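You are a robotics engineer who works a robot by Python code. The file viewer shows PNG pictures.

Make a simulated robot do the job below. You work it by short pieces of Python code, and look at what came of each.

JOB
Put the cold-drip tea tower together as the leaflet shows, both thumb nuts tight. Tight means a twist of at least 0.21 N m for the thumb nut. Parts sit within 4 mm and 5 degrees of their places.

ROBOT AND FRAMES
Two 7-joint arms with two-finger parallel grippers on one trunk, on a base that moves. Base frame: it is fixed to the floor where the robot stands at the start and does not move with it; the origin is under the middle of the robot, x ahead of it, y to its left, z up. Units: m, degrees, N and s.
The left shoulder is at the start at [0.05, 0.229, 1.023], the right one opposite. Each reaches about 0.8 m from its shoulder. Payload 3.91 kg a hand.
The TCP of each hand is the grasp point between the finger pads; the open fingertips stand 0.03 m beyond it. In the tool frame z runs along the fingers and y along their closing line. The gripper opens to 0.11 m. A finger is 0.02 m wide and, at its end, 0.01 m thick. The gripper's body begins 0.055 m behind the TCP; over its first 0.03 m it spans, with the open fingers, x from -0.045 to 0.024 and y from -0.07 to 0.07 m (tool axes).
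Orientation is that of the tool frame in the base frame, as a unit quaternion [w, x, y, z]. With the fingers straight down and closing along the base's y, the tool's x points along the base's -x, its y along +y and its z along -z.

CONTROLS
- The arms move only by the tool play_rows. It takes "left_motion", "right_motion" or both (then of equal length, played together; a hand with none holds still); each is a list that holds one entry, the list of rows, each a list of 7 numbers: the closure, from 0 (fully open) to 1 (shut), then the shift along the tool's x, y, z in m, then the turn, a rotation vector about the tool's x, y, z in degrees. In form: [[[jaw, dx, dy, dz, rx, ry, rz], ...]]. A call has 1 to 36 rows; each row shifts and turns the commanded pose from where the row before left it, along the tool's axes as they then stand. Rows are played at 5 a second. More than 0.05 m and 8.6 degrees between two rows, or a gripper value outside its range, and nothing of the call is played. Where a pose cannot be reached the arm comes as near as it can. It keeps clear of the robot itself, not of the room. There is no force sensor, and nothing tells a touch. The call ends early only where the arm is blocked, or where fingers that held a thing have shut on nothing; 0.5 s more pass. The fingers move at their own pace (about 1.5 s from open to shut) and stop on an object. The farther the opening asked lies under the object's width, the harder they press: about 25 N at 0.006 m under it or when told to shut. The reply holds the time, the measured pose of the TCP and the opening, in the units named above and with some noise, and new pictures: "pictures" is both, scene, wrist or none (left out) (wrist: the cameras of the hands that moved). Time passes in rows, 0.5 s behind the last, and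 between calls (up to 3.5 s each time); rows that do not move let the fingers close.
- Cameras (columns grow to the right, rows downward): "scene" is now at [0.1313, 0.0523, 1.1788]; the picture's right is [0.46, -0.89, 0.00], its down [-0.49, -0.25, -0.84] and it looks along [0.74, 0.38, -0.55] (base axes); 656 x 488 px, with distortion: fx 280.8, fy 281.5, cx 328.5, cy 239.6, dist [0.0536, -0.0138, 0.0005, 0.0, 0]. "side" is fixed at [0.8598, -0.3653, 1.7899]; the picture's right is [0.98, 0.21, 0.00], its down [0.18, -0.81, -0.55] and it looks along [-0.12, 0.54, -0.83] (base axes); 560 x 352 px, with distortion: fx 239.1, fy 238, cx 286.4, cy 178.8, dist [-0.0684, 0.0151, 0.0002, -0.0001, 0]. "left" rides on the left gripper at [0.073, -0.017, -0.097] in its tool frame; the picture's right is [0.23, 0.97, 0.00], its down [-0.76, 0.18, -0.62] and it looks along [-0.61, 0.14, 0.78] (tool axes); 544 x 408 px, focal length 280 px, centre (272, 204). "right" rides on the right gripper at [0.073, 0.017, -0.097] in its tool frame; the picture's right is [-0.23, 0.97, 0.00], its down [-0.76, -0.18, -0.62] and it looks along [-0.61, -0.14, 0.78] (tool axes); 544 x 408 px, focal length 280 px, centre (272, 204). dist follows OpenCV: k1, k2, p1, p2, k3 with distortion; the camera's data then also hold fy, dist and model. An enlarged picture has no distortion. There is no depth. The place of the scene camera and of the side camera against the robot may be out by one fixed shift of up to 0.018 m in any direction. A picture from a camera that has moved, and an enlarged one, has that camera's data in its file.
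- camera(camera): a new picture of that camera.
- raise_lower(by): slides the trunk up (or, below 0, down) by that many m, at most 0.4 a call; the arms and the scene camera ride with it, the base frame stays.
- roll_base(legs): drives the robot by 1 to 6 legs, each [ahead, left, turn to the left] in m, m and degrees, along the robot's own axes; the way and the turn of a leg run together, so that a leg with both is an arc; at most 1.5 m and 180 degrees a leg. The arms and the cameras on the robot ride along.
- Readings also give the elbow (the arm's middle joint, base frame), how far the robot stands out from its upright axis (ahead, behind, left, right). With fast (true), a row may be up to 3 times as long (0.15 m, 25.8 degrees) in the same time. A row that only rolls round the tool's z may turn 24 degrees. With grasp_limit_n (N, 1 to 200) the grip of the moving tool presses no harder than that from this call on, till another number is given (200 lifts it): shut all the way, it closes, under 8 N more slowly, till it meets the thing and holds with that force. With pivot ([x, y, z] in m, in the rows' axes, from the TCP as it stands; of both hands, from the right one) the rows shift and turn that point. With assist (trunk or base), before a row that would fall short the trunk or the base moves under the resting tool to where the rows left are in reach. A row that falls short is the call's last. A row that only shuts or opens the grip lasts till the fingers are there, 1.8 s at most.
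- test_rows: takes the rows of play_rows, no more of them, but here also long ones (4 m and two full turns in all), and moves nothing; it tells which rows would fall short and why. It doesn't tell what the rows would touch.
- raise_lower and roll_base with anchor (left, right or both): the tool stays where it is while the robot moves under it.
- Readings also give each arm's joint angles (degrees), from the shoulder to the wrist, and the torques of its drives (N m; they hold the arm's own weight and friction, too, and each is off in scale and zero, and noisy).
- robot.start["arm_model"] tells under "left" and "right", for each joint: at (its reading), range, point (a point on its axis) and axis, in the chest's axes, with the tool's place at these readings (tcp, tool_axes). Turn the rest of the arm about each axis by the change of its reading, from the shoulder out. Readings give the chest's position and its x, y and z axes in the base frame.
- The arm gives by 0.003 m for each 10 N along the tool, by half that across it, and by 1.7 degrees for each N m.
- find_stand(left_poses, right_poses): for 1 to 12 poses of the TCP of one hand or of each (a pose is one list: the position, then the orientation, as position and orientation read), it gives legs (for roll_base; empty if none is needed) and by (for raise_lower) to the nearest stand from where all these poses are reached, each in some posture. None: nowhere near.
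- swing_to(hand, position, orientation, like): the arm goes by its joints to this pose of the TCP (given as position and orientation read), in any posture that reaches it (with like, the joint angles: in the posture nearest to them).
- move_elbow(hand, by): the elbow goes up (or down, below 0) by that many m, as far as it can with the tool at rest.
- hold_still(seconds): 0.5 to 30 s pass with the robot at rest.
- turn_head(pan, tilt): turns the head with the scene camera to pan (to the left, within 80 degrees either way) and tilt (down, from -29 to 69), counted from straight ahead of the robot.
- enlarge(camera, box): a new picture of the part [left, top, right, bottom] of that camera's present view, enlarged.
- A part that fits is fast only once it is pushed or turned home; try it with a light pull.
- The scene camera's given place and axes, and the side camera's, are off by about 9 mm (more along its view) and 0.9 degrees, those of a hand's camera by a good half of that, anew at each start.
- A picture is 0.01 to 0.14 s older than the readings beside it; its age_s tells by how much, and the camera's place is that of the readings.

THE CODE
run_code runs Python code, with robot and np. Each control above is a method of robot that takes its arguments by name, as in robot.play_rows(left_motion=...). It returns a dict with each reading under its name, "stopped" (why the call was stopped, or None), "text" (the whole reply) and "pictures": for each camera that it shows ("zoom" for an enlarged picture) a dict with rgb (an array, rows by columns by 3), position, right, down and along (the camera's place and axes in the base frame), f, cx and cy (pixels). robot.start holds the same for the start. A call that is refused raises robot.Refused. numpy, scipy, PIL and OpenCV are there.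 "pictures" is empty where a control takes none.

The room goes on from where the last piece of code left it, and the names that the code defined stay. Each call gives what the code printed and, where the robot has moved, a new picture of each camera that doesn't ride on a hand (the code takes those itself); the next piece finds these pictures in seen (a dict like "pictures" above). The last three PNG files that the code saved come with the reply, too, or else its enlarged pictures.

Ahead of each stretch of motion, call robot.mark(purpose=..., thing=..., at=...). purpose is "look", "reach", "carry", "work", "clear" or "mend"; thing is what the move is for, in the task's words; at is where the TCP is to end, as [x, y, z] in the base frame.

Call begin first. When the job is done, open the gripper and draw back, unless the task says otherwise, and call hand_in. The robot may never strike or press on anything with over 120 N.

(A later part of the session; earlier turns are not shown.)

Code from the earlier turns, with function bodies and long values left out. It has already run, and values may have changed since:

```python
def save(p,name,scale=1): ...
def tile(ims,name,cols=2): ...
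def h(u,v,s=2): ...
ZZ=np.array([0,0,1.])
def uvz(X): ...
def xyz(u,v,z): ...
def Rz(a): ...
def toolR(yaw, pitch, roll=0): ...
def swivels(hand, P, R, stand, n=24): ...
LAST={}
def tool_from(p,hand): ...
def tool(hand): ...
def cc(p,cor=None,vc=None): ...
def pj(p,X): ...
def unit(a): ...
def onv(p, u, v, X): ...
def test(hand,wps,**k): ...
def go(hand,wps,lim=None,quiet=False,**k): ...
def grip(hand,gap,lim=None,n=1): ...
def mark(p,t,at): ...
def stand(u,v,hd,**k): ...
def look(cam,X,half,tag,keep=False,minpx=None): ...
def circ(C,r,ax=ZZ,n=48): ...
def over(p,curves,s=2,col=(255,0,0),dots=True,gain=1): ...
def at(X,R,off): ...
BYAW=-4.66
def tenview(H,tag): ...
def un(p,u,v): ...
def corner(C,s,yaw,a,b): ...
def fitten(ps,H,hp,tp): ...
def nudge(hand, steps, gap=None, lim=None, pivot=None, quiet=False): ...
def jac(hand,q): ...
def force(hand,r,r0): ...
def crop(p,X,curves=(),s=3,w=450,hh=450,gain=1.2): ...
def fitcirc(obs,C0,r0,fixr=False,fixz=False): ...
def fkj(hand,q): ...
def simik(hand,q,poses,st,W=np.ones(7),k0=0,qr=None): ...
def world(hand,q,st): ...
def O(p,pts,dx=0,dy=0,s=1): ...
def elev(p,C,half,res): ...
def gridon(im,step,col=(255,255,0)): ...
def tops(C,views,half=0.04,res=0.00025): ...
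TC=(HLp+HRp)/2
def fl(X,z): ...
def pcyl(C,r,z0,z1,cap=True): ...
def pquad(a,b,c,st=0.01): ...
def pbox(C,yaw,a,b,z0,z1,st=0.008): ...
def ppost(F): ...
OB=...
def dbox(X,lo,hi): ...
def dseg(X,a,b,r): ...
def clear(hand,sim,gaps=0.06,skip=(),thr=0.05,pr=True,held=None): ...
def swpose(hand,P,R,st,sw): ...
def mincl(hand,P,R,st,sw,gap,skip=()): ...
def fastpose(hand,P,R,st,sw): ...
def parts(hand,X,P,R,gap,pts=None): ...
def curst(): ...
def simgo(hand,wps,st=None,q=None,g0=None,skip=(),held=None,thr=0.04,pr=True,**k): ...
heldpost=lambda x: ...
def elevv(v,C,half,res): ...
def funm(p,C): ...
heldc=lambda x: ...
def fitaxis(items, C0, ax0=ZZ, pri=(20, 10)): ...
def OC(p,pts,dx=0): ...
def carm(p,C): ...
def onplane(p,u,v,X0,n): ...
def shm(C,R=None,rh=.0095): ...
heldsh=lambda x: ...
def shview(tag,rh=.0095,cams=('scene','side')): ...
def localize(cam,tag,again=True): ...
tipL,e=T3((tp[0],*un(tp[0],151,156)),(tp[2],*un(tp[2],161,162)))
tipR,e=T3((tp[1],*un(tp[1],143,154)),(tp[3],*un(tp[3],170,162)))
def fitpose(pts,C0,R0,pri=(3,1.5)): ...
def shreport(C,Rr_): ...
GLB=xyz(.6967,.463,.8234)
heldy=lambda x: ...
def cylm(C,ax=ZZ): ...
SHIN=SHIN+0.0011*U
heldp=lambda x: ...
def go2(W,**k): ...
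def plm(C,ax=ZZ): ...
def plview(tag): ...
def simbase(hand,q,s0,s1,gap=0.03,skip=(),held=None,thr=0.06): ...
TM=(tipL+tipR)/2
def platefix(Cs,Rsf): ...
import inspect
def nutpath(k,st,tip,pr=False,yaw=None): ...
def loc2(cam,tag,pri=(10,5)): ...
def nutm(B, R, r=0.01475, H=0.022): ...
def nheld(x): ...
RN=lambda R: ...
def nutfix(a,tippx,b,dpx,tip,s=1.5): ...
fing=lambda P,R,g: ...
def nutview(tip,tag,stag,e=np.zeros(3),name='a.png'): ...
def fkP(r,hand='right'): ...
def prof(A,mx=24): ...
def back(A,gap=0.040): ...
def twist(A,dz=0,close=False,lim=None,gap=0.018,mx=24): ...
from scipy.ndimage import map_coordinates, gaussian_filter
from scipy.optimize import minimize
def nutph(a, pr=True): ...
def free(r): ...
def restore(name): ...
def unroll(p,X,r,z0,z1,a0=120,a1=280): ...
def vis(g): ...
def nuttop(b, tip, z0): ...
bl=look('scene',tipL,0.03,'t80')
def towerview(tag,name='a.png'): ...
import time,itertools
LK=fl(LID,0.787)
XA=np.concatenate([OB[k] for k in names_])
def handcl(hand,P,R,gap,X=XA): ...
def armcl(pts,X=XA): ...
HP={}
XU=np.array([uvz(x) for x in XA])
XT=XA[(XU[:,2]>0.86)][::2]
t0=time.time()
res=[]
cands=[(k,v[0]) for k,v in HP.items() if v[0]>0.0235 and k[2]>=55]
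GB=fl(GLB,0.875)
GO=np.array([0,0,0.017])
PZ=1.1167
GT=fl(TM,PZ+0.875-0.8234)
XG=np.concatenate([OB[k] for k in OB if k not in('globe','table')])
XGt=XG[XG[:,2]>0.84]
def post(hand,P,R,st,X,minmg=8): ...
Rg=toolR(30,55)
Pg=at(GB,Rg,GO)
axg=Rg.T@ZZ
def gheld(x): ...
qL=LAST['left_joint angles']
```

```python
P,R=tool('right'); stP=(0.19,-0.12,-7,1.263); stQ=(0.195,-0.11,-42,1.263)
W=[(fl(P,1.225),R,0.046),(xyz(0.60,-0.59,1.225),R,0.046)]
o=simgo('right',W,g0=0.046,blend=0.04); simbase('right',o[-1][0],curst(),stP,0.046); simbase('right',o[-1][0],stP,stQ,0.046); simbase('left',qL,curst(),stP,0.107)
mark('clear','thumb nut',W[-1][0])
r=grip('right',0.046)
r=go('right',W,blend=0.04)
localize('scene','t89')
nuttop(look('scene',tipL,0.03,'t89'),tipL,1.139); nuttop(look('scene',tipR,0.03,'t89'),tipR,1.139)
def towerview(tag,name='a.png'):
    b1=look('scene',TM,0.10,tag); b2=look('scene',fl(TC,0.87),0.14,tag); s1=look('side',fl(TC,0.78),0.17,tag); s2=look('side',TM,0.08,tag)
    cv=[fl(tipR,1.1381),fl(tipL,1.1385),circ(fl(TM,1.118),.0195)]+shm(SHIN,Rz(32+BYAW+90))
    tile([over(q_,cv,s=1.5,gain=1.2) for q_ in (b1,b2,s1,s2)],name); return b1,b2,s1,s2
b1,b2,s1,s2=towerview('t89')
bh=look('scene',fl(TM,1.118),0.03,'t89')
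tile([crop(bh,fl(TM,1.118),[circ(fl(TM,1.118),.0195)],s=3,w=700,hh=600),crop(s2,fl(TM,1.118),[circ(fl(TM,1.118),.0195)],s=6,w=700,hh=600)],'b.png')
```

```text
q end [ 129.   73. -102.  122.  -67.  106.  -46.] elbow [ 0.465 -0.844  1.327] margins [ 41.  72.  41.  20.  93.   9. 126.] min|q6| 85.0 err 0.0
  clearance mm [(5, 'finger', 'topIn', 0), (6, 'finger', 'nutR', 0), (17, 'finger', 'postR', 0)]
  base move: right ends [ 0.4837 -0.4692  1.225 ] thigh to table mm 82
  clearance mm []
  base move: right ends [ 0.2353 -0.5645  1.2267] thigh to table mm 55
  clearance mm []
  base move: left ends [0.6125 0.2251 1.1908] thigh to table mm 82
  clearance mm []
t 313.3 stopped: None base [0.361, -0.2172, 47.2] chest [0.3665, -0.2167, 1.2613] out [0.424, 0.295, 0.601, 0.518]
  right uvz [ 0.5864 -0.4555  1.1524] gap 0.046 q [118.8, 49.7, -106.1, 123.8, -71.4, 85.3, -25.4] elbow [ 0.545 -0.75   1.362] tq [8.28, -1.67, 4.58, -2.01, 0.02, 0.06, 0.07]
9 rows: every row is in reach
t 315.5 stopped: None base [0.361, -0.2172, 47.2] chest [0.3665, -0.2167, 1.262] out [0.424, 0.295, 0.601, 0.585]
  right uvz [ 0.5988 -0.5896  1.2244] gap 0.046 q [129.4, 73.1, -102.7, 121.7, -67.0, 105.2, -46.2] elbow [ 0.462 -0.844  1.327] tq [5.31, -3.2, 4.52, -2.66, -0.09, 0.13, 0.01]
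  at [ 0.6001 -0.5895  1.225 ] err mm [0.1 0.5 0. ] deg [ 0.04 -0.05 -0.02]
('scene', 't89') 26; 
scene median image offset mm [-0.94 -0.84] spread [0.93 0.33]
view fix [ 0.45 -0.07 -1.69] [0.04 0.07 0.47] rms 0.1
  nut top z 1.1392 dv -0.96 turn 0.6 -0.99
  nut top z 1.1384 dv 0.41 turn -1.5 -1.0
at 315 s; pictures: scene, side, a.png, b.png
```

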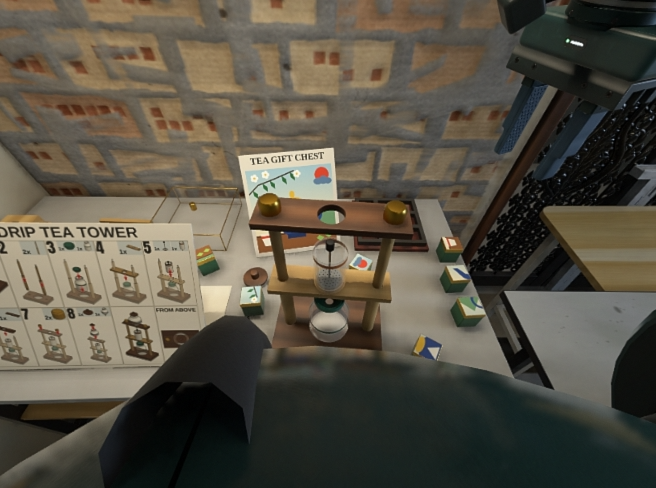

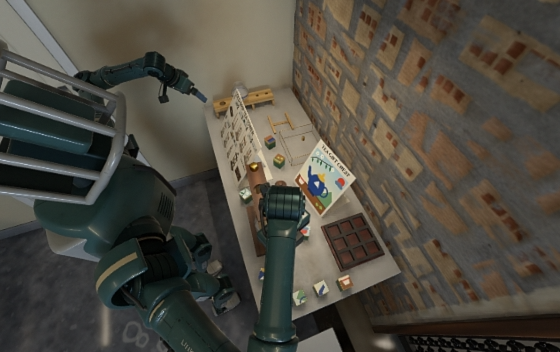

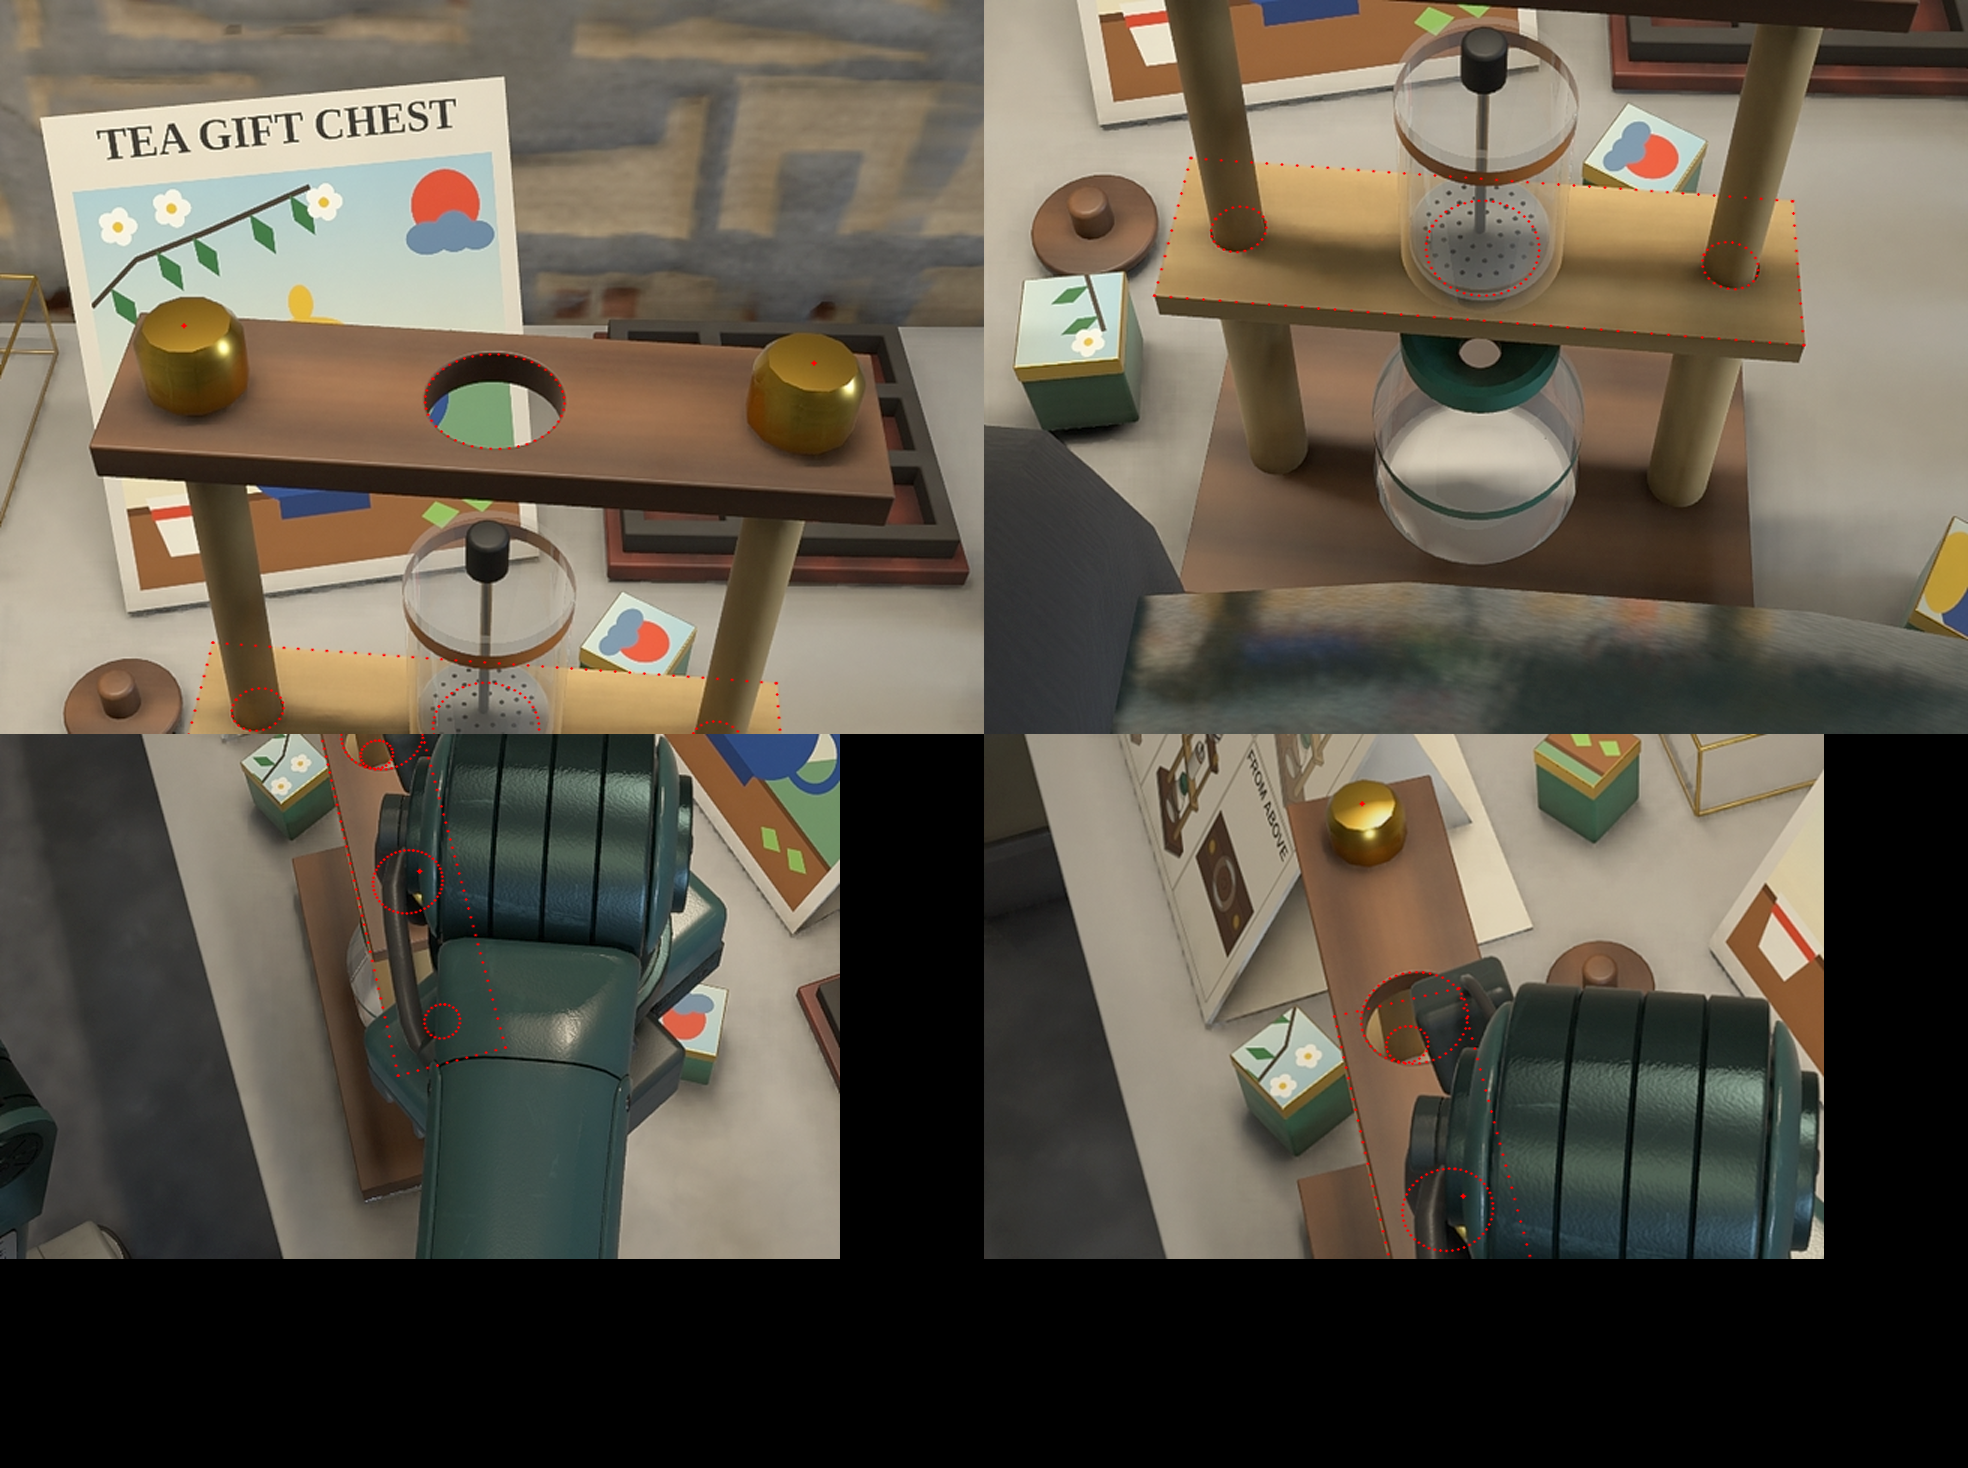

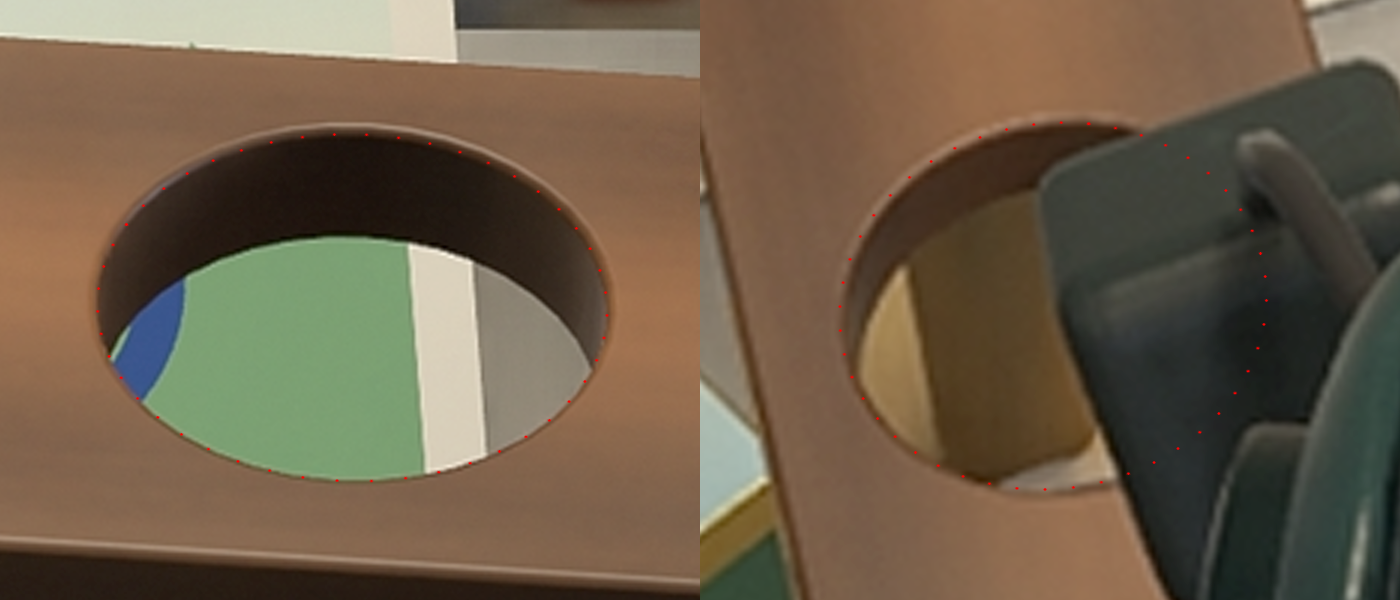

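```python
exec(inspect.getsource(nuttop).replace('-np.minimum(np.linalg.norm(out[0]-out[1],axis=1),1.0).mean()','-np.sqrt(np.linalg.norm(out[0]-out[1],axis=1)).mean()'))
bl2=look('scene',tipL,0.03,'t89'); br2=look('scene',tipR,0.03,'t89')
nuttop(bl,tipL,1.139); nuttop(bl2,tipL,1.139); nuttop(br2,tipR,1.139)
tile([crop(bl,tipL,[],s=3,w=600,hh=600,gain=1.5),crop(bl2,tipL,[],s=3,w=600,hh=600,gain=1.5),crop(br2,tipR,[],s=3,w=600,hh=600,gain=1.5)],'a.png',3)
```

```text
nut top z 1.1388 dv 0.05 turn 1.4 -2.06
  nut top z 1.1392 dv -0.84 turn 2.5 -2.07
  nut top z 1.1386 dv 0.38 turn -2.0 -1.71
at 315 s; pictures: a.png
```

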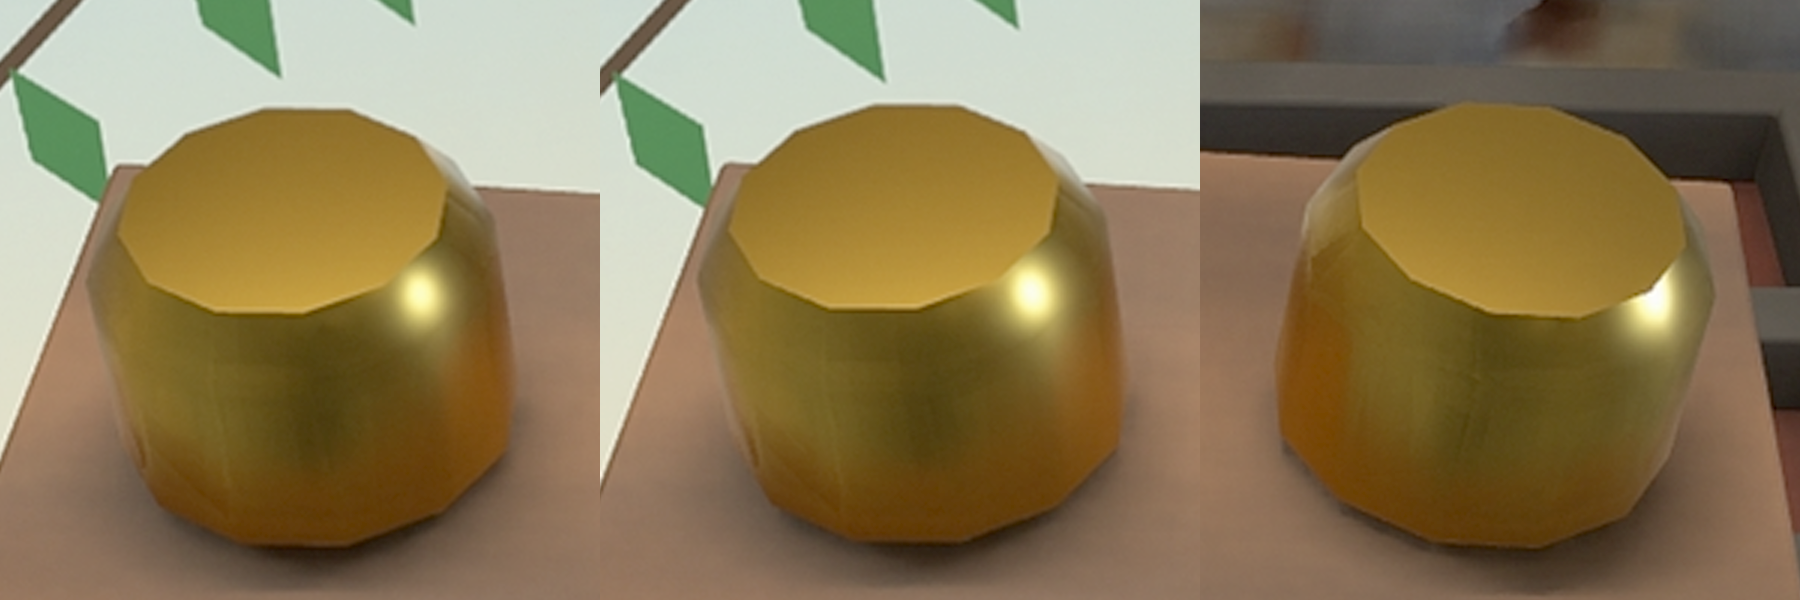

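```python
HOLE=fl(TM,1.1175)+xyz(0.0005,0,0)
mark('reach','globe',Pg)
r=stand(*stP[:3])
W=[(Pg-0.10*Rg[:,2]+[0,0,0.15],Rg,0.11),(Pg-0.07*Rg[:,2],Rg,0.11)]
o=simgo('left',W,thr=0.07,blend=0.08); print(test('left',W+[(Pg,Rg,0.11)],blend=0.08))
```

```text
t 318.4 stopped: None base [0.2292, -0.0012, 24.8] chest [0.2303, -0.0028, 1.2627] out [0.424, 0.295, 0.601, 0.585]
  left uvz [0.6183 0.2197 1.1912] gap 0.1072 q [102.3, 89.3, -80.9, 130.2, 78.5, -94.0, 63.5] elbow [0.337 0.4   1.271] tq [7.38, -0.25, 3.98, -2.16, -0.48, 0.23, 0.18]
  right uvz [ 0.4878 -0.4733  1.2243] gap 0.046 q [129.3, 73.0, -102.7, 121.6, -67.1, 105.1, -46.2] elbow [ 0.265 -0.657  1.33 ] tq [5.59, -3.7, 4.85, -2.67, 0.02, 0.08, 0.01]
stand [ 0.1937 -0.1225] -7.199999999999999
  q end [  85.   95. -115.   96.   50.  -37.   65.] elbow [0.301 0.406 1.255] margins [ 68.  41.  32.  14.  86.  21. 107.] min|q6| 37.0 err 0.0
  clearance mm [(31, 'finger', 'globe', 34), (53, 'finger', 'wall', 33), (58, 'finger', 'leaflet', 31), (62, 'body', 'leaflet', 34)]
15 rows: every row is in reach
True
at 318 s; pictures: scene, side
```

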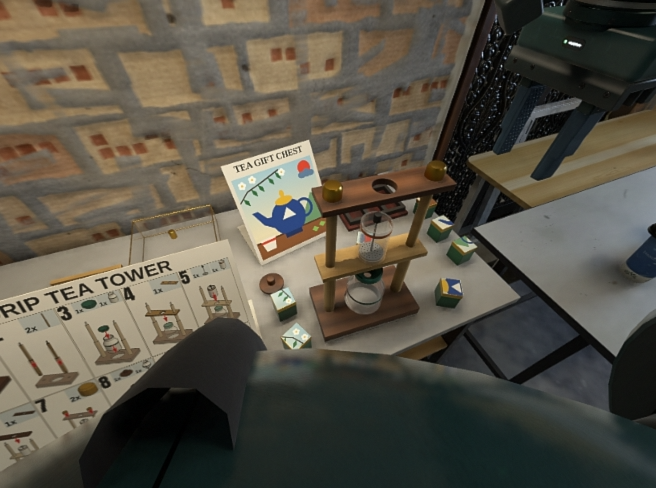

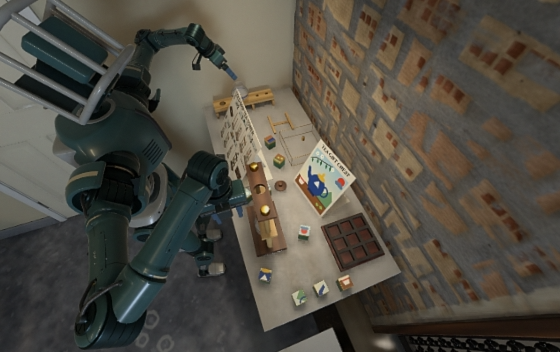

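```python
def glm(S,ax=ZZ):
    return [circ(S+(z-0.8234)*ax,r,ax) for z,r in((0.868,.0503),(0.872,.0503),(0.932,.0285),(0.8234,.01825),(0.8114,.01825))]+[S-0.04*ax]
localize('left','t90'); g0=look('left',GB,0.075,'t90')
r=go('left',W,blend=0.08)
localize('left','t91'); g1=look('left',GB,0.075,'t91'); gs=look('side',GB,0.075,'t91')
GS=fl(GLB,0.8234)
tile([over(g0,glm(GS),s=2,gain=1.1),over(g1,glm(GS),s=2,gain=1.1)],'a.png'); save(over(gs,glm(GS),s=2),'b.png')
```

```text
('left', 't90') 0; 
few landmarks 0
13 rows: every row is in reach
t 321.5 stopped: None base [0.2291, -0.0009, 24.8] chest [0.2308, -0.0027, 1.262] out [0.444, 0.295, 0.683, 0.585]
  left uvz [0.654  0.44   0.9444] gap 0.1072 q [80.3, 94.8, -111.4, 96.1, 50.1, -36.5, 65.2] elbow [0.304 0.407 1.256] tq [5.99, 2.14, 3.68, -0.87, -0.49, 0.36, 0.18]
  at [0.6555 0.4389 0.9451] err mm [ 2.   0.9 -1.2] deg [-0.12 -0.04 -0.01]
few landmarks 0
at 321 s; pictures: scene, side, b.png
```

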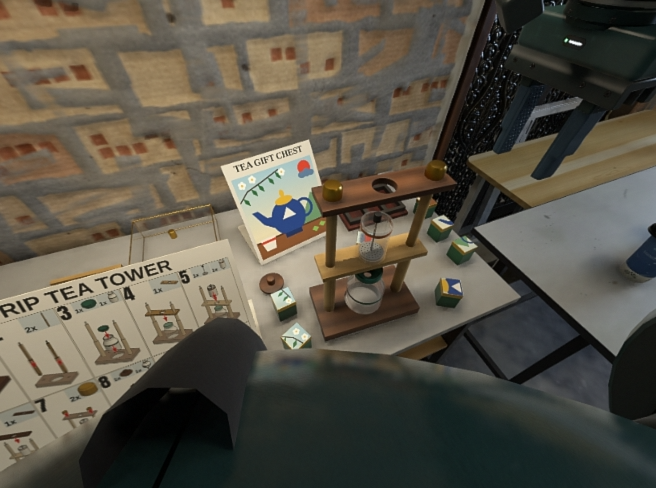

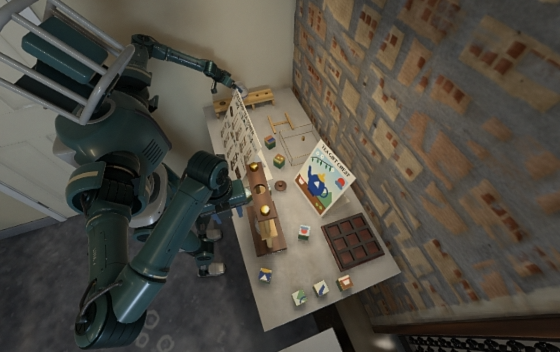

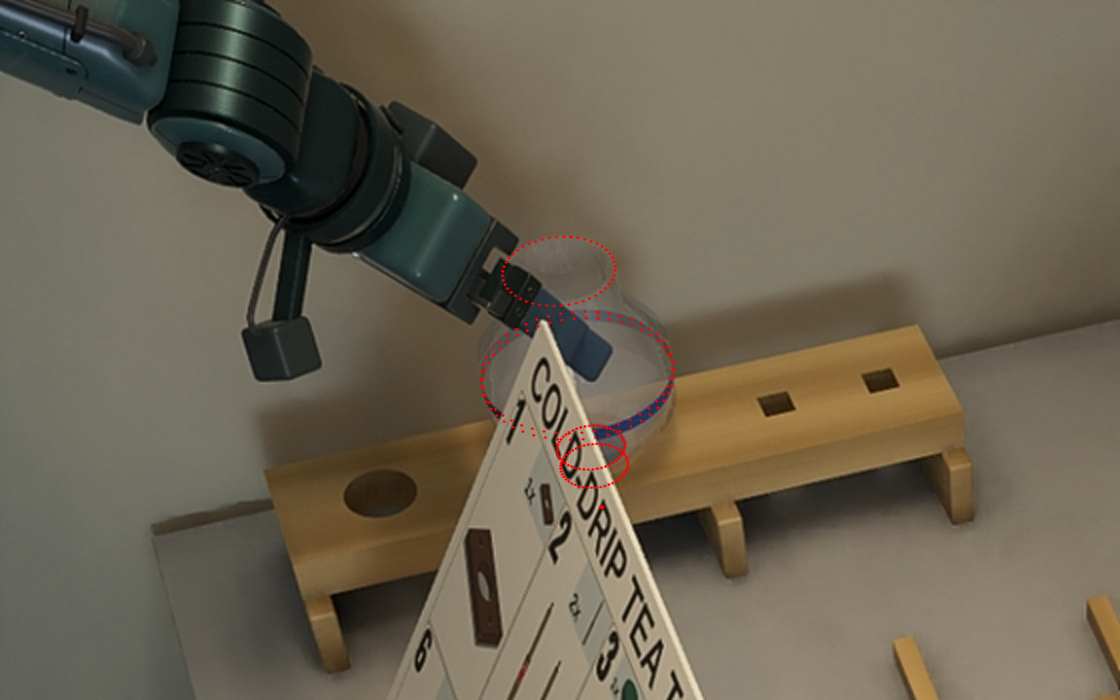

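```python
save(over(g1,glm(GS),s=2,gain=1.1),'a.png'); save(over(g0,glm(GS),s=2,gain=1.1),'b.png')
```

```text
at 321 s; pictures: a.png, b.png
```

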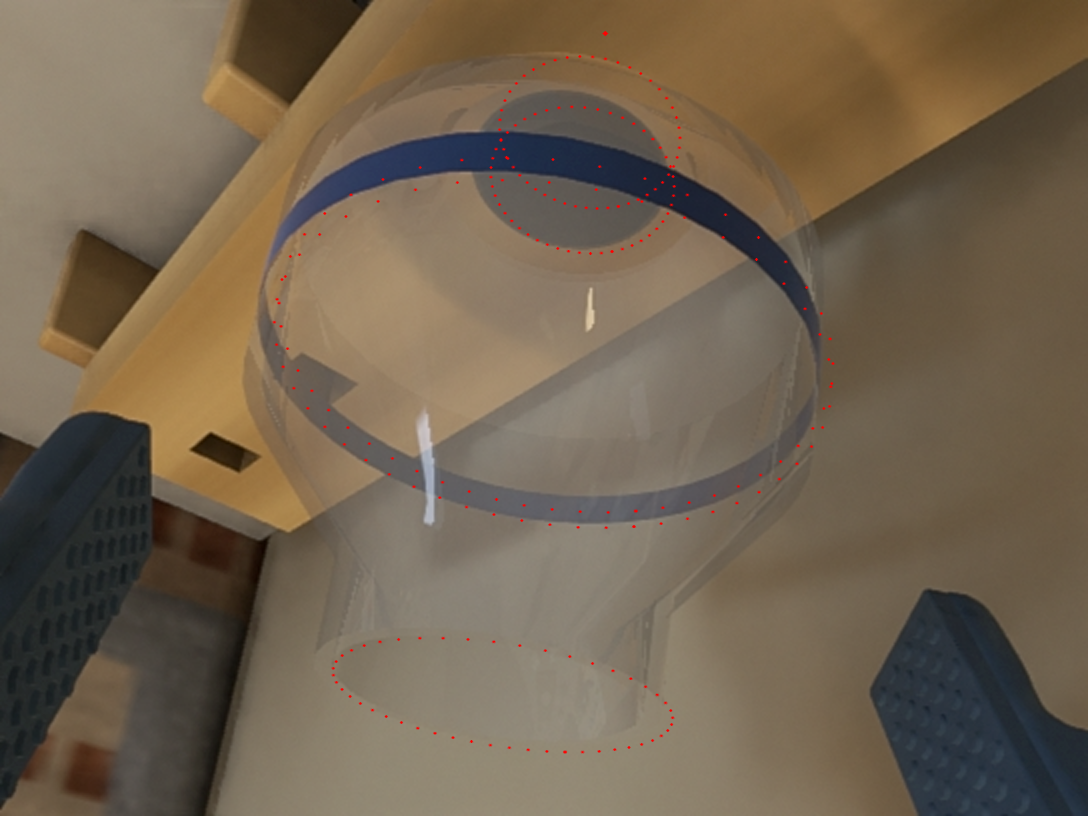

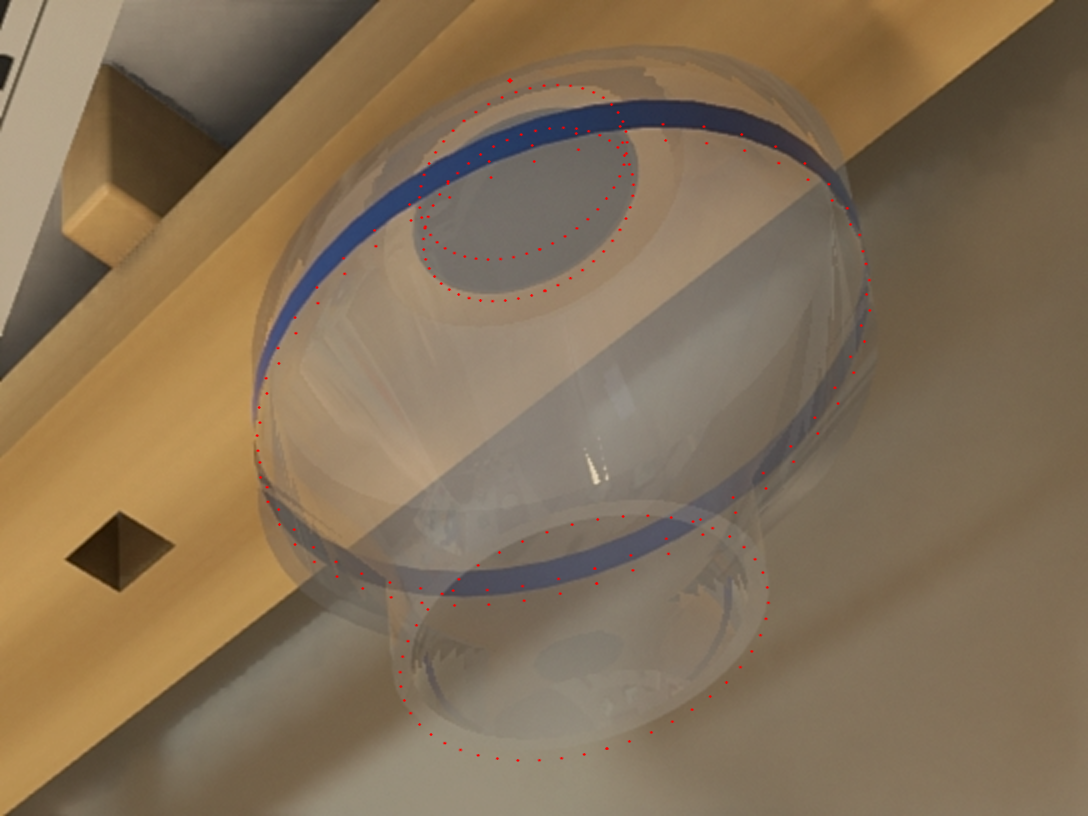

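```python
def bandfit(ps,C0,r=0.0505,hh=0.0025,ax=ZZ,free=(0,1,2),pr=True):
    ims=[np.log((p['rgb'][...,2]+8.)/(p['rgb'][...,0]+8.)) for p in ps]; qs=[cc(p) for p in ps]; x=np.zeros(7); free=list(free)
    def model(x): return C0+xyz(*x[:3])/1e3,r+x[3]/1e3,hh+x[4]/1e3,unit(ax+xyz(x[5],x[6],0)*np.pi/180)
    for sg in(4,2,0.9):
        gs_=[gaussian_filter(i,sg) for i in ims]
        def sc(y):
            x[free]=y; C,rr,h_,a_=model(x); s=0
            for q,g in zip(qs,gs_):
                e=[pj(q,circ(C+k*h_*a_,rr,a_,120)) for k in(-1,1)]; t=np.gradient(e[0]+e[1],axis=0); n=np.stack([-t[:,1],t[:,0]],1); n/=np.linalg.norm(n,axis=1)[:,None]; w=((e[1]-e[0])*n).sum(1); n*=np.sign(w)[:,None]; m=abs(w)>0.35*abs(w).max()
                f=lambda uv:map_coordinates(g,uv[m][:,::-1].T,order=1,mode='nearest'); d=n*sg
                s+=np.tanh((f(e[0]+d)-f(e[0]-d))/0.3).sum()+np.tanh((f(e[1]-d)-f(e[1]+d))/0.3).sum()
            return -s
        s=minimize(sc,x[free],method='Powell',options=dict(xtol=1e-2,direc=np.eye(len(free))*0.3)); x[free]=s.x
    C,rr,h_,a_=model(x)
    if pr: print('  band',uvz(C),'d',x.round(2),'r',round(rr*1e3,2),'hh',round(h_*1e3,2),round(s.fun,1))
    return C,rr,h_,a_
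BC=fl(GLB,0.869)
f0=bandfit([g0],BC,free=(0,1,2,4)); f1=bandfit([g1],BC+xyz(0,-.003,-.001),free=(0,1,2,4)); f2=bandfit([g1],f1[0],hh=f1[2],free=(0,1,2,4,5,6))
bm=lambda f:[circ(f[0]+k*f[2]*f[3],f[1],f[3]) for k in(-1,1)]
P,R=tool_from(g1,'left'); print('band in tool',((f1[0]-P)@R*1e3).round(1),'plan',((fl(GLB,.870)-(Pg-0.07*Rg[:,2]))@Rg*1e3).round(1))
save(over(g1,bm(f1)+fing(P,R,0.1085),s=2,gain=1.1),'a.png')
```

```text
band [0.6964 0.462  0.8668] d [-0.27 -1.03 -2.16  0.    0.74  0.    0.  ] r 50.5 hh 3.24 -111.5
  band [0.6981 0.4607 0.8679] d [ 1.45  0.7  -0.14  0.    0.77  0.    0.  ] r 50.5 hh 3.27 -100.3
  band [0.6981 0.4607 0.8679] d [-0.06 -0.05  0.06  0.   -0.   -0.03  0.11] r 50.5 hh 3.26 -100.5
band in tool [ 5.1 -2.3 90.7] plan [ 2.9 -0.  91.1]
at 321 s; pictures: a.png
```

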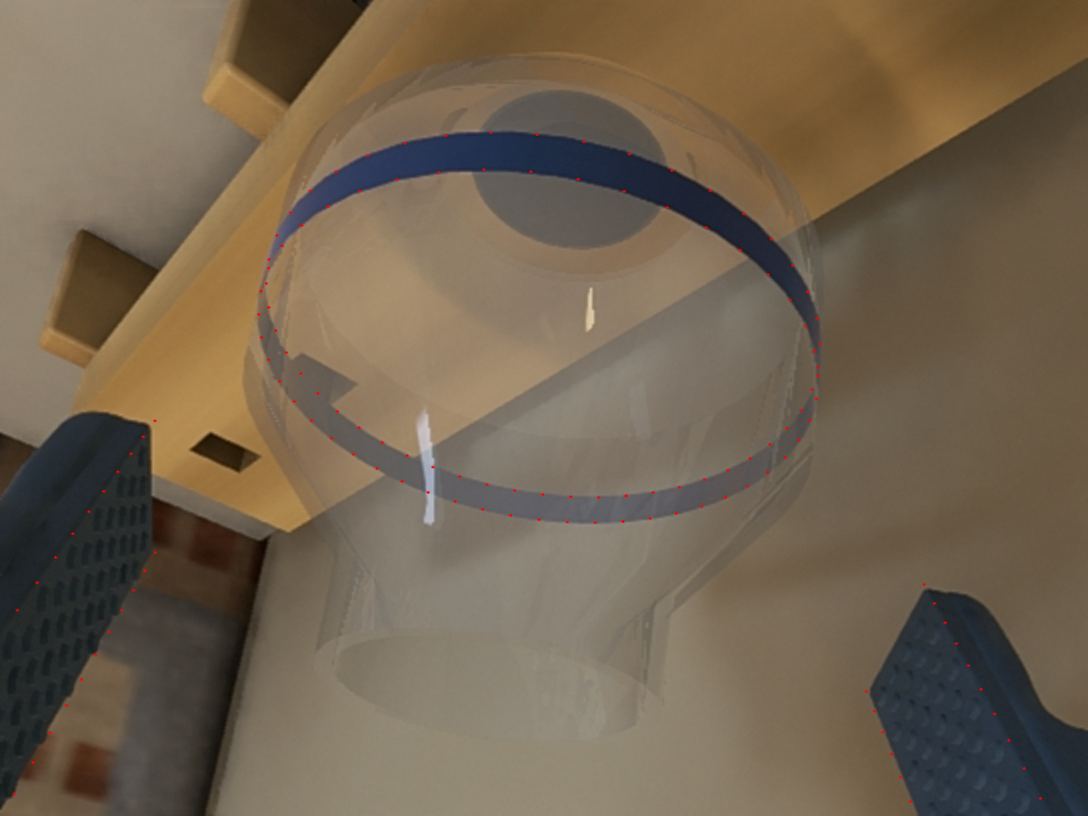

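```python
C=f1[0]
for uv in [(244,374),(252,330),(282,205),(292,170),(334,542),(325,600),(316,655),(813,470),(822,270),(818,230),(672,617),(668,660),(664,703)]:
    X=onv(g1,*h(*uv),C); print(uv,'r',round(np.linalg.norm((X-C)[:2])*1e3,1),'z',round((X[2]-C[2])*1e3,1))
def glm(C,ax=ZZ,pr=((0.0195,.05),(-0.0065,.05),(0.046,.0293),(0.0635,.0293),(0.0635,.026),(-0.0445,.0195))): return [circ(C+z*ax,r,ax) for z,r in pr]
tile([over(g1,glm(C),s=2,gain=1.1),over(g0,glm(f0[0]),s=2,gain=1.1)],'a.png',1)
```

```text
(244, 374) r 49.8 z 20.1
(252, 330) r 50.2 z 11.8
(282, 205) r 50.5 z -13.7
(292, 170) r 50.4 z -21.4
(334, 542) r 29.8 z 42.6
(325, 600) r 29.2 z 53.1
(316, 655) r 28.8 z 62.7
(813, 470) r 50.7 z 19.9
(822, 270) r 49.9 z -21.3
(818, 230) r 48.7 z -30.6
(672, 617) r 29.3 z 46.0
(668, 660) r 29.4 z 53.9
(664, 703) r 29.5 z 61.5
at 321 s; pictures: a.png
```

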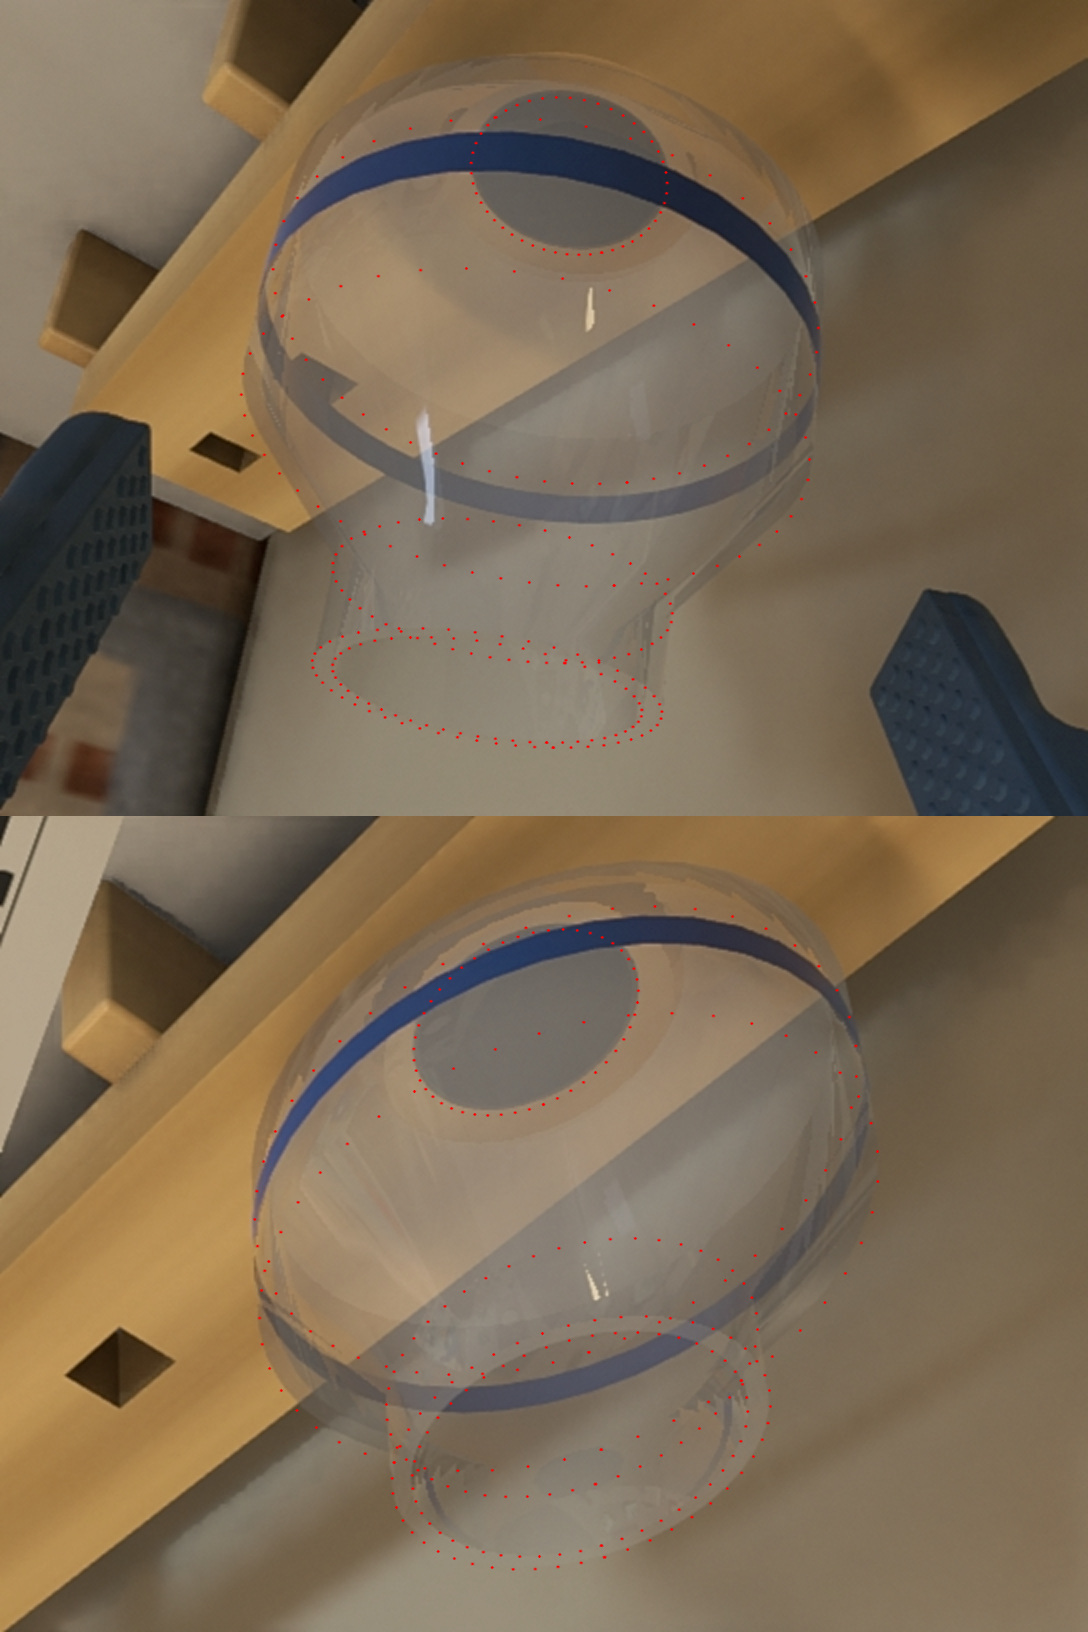

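```python
bt=(f1[0]-P)@R; tgt=GO-0.007*axg; dt=bt-tgt; d1=uvz(R@[dt[0],dt[1],0.03])*1e3; d2=uvz(R@[0,0,dt[2]-0.03])*1e3
r=nudge('left',[(*d1,2),(*(d2*0.8),2),(*(d2*0.2),1)]); r0=r
g2=robot.camera(camera='left')['pictures']['left']; g2.update(cam='left',tag='t92'); P,R=tool_from(g2,'left')
f2=bandfit([g2],P+R@tgt,hh=.00326,free=(0,1,2,5,6)); print('band in tool',((f2[0]-P)@R*1e3).round(1))
save(over(g2,bm(f2)+fing(P,R,0.1085),s=2,gain=1.1),'a.png')
```

```text
t 323.0 stopped: None base [0.2291, -0.0009, 24.8] chest [0.2315, -0.002, 1.2626] out [0.474, 0.295, 0.704, 0.585]
  left uvz [0.6865 0.4569 0.8904] gap 0.1072 q [78.5, 82.6, -120.1, 80.1, 51.1, -25.4, 70.4] elbow [0.366 0.394 1.242] tq [8.05, 2.48, 3.66, -2.56, -0.42, 0.27, 0.14]
  moved mm [ 31.4  18.  -54.9] deg [0.09 0.05 0.11] now [0.6869 0.4569 0.8902]
  band [0.697  0.4619 0.869 ] d [ 1.68  0.11 -0.27  0.    0.   -0.05 -0.06] r 50.5 hh 3.26 -95.7
band in tool [ 2.9 -0.7 23.8]
at 323 s; pictures: scene, side, a.png
```

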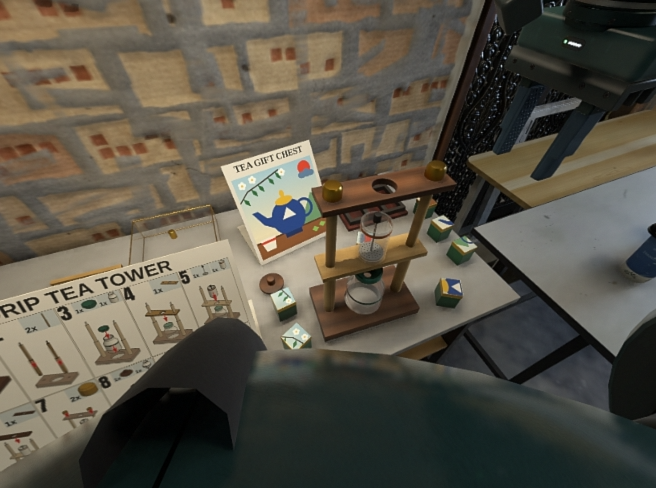

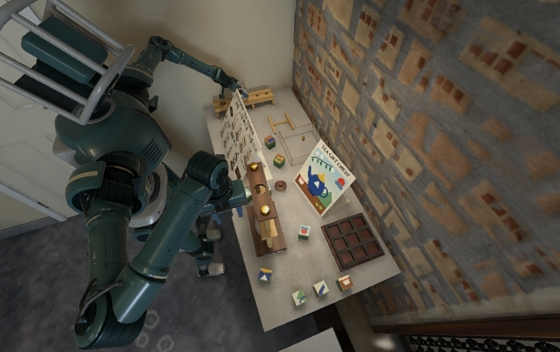

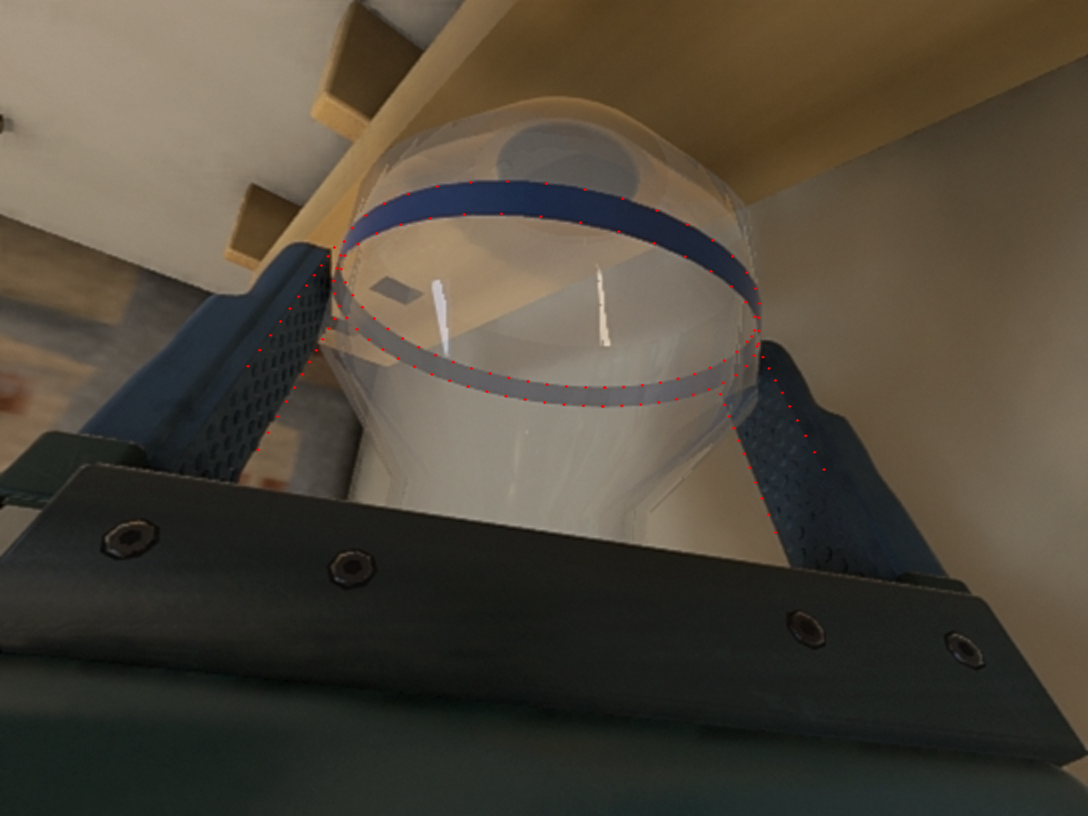

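```python
r=grip('left',0.085); r0=r
def ghand(tag,bt):
    g=robot.camera(camera='left')['pictures']['left']; g.update(cam='left',tag=tag); P,R=tool_from(g,'left')
    g=look('left',P+R@bt-0.025*ZZ,0.065,tag); P,R=tool_from(g,'left')
    f=bandfit([g],P+R@bt,hh=.00326,free=(0,1,2,5,6)); print('  band in tool',((f[0]-P)@R*1e3).round(1),'axis',(f[3]@R).round(4)); return g,f,(f[0]-P)@R,f[3]@R
g3,f3,bt,ax_=ghand('t93',tgt)
mark('carry','globe',at(HOLE+0.046*ZZ,toolR(-50,55),bt))
r=nudge('left',[(0,0,4,1),(0,0,14,2)]); force('left',r,r0)
g4,f4,bt,ax_=ghand('t94',bt)
tile([over(g3,bm(f3),s=1.5),over(g4,bm(f4),s=1.5)],'a.png')
```

```text
t 324.2 stopped: None base [0.2291, -0.0009, 24.8] chest [0.2316, -0.002, 1.2626] out [0.472, 0.295, 0.701, 0.585]
  left uvz [0.6867 0.4567 0.8902] gap 0.0998 q [78.4, 82.6, -120.0, 80.1, 51.1, -25.4, 70.5] elbow [0.366 0.394 1.242] tq [8.37, 2.55, 3.15, -2.54, -0.31, 0.09, 0.16]
  band [0.6961 0.4619 0.8692] d [ 0.58  0.31  0.1   0.    0.    0.   -0.01] r 50.5 hh 3.26 -93.0
  band in tool [ 3.4 -0.  23. ] axis [-0.5734 -0.0013 -0.8193]
t 325.1 stopped: None base [0.2291, -0.0009, 24.8] chest [0.2315, -0.0018, 1.2625] out [0.471, 0.295, 0.702, 0.584]
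  left uvz [0.6865 0.4581 0.907 ] gap 0.0998 q [80.5, 85.0, -118.5, 82.4, 53.7, -28.3, 65.9] elbow [0.354 0.394 1.244] tq [9.69, 2.36, 4.34, -2.27, -0.46, 0.43, 0.11]
  moved mm [-0.1  0.9 17.2] deg [-0.15  0.08 -0.1 ] now [0.687  0.4576 0.9072]
  hand pushes (N, uvz) [-0.3 -1.   3.5] twist [ 0.01 -0.08 -0.09]
  band [0.6958 0.4626 0.8865] d [-0.16 -0.08  0.1   0.    0.    0.14  0.18] r 50.5 hh 3.26 -90.0
  band in tool [ 3.5 -0.  22.8] axis [-0.5744 -0.0012 -0.8186]
at 325 s; pictures: scene, side, a.png
```

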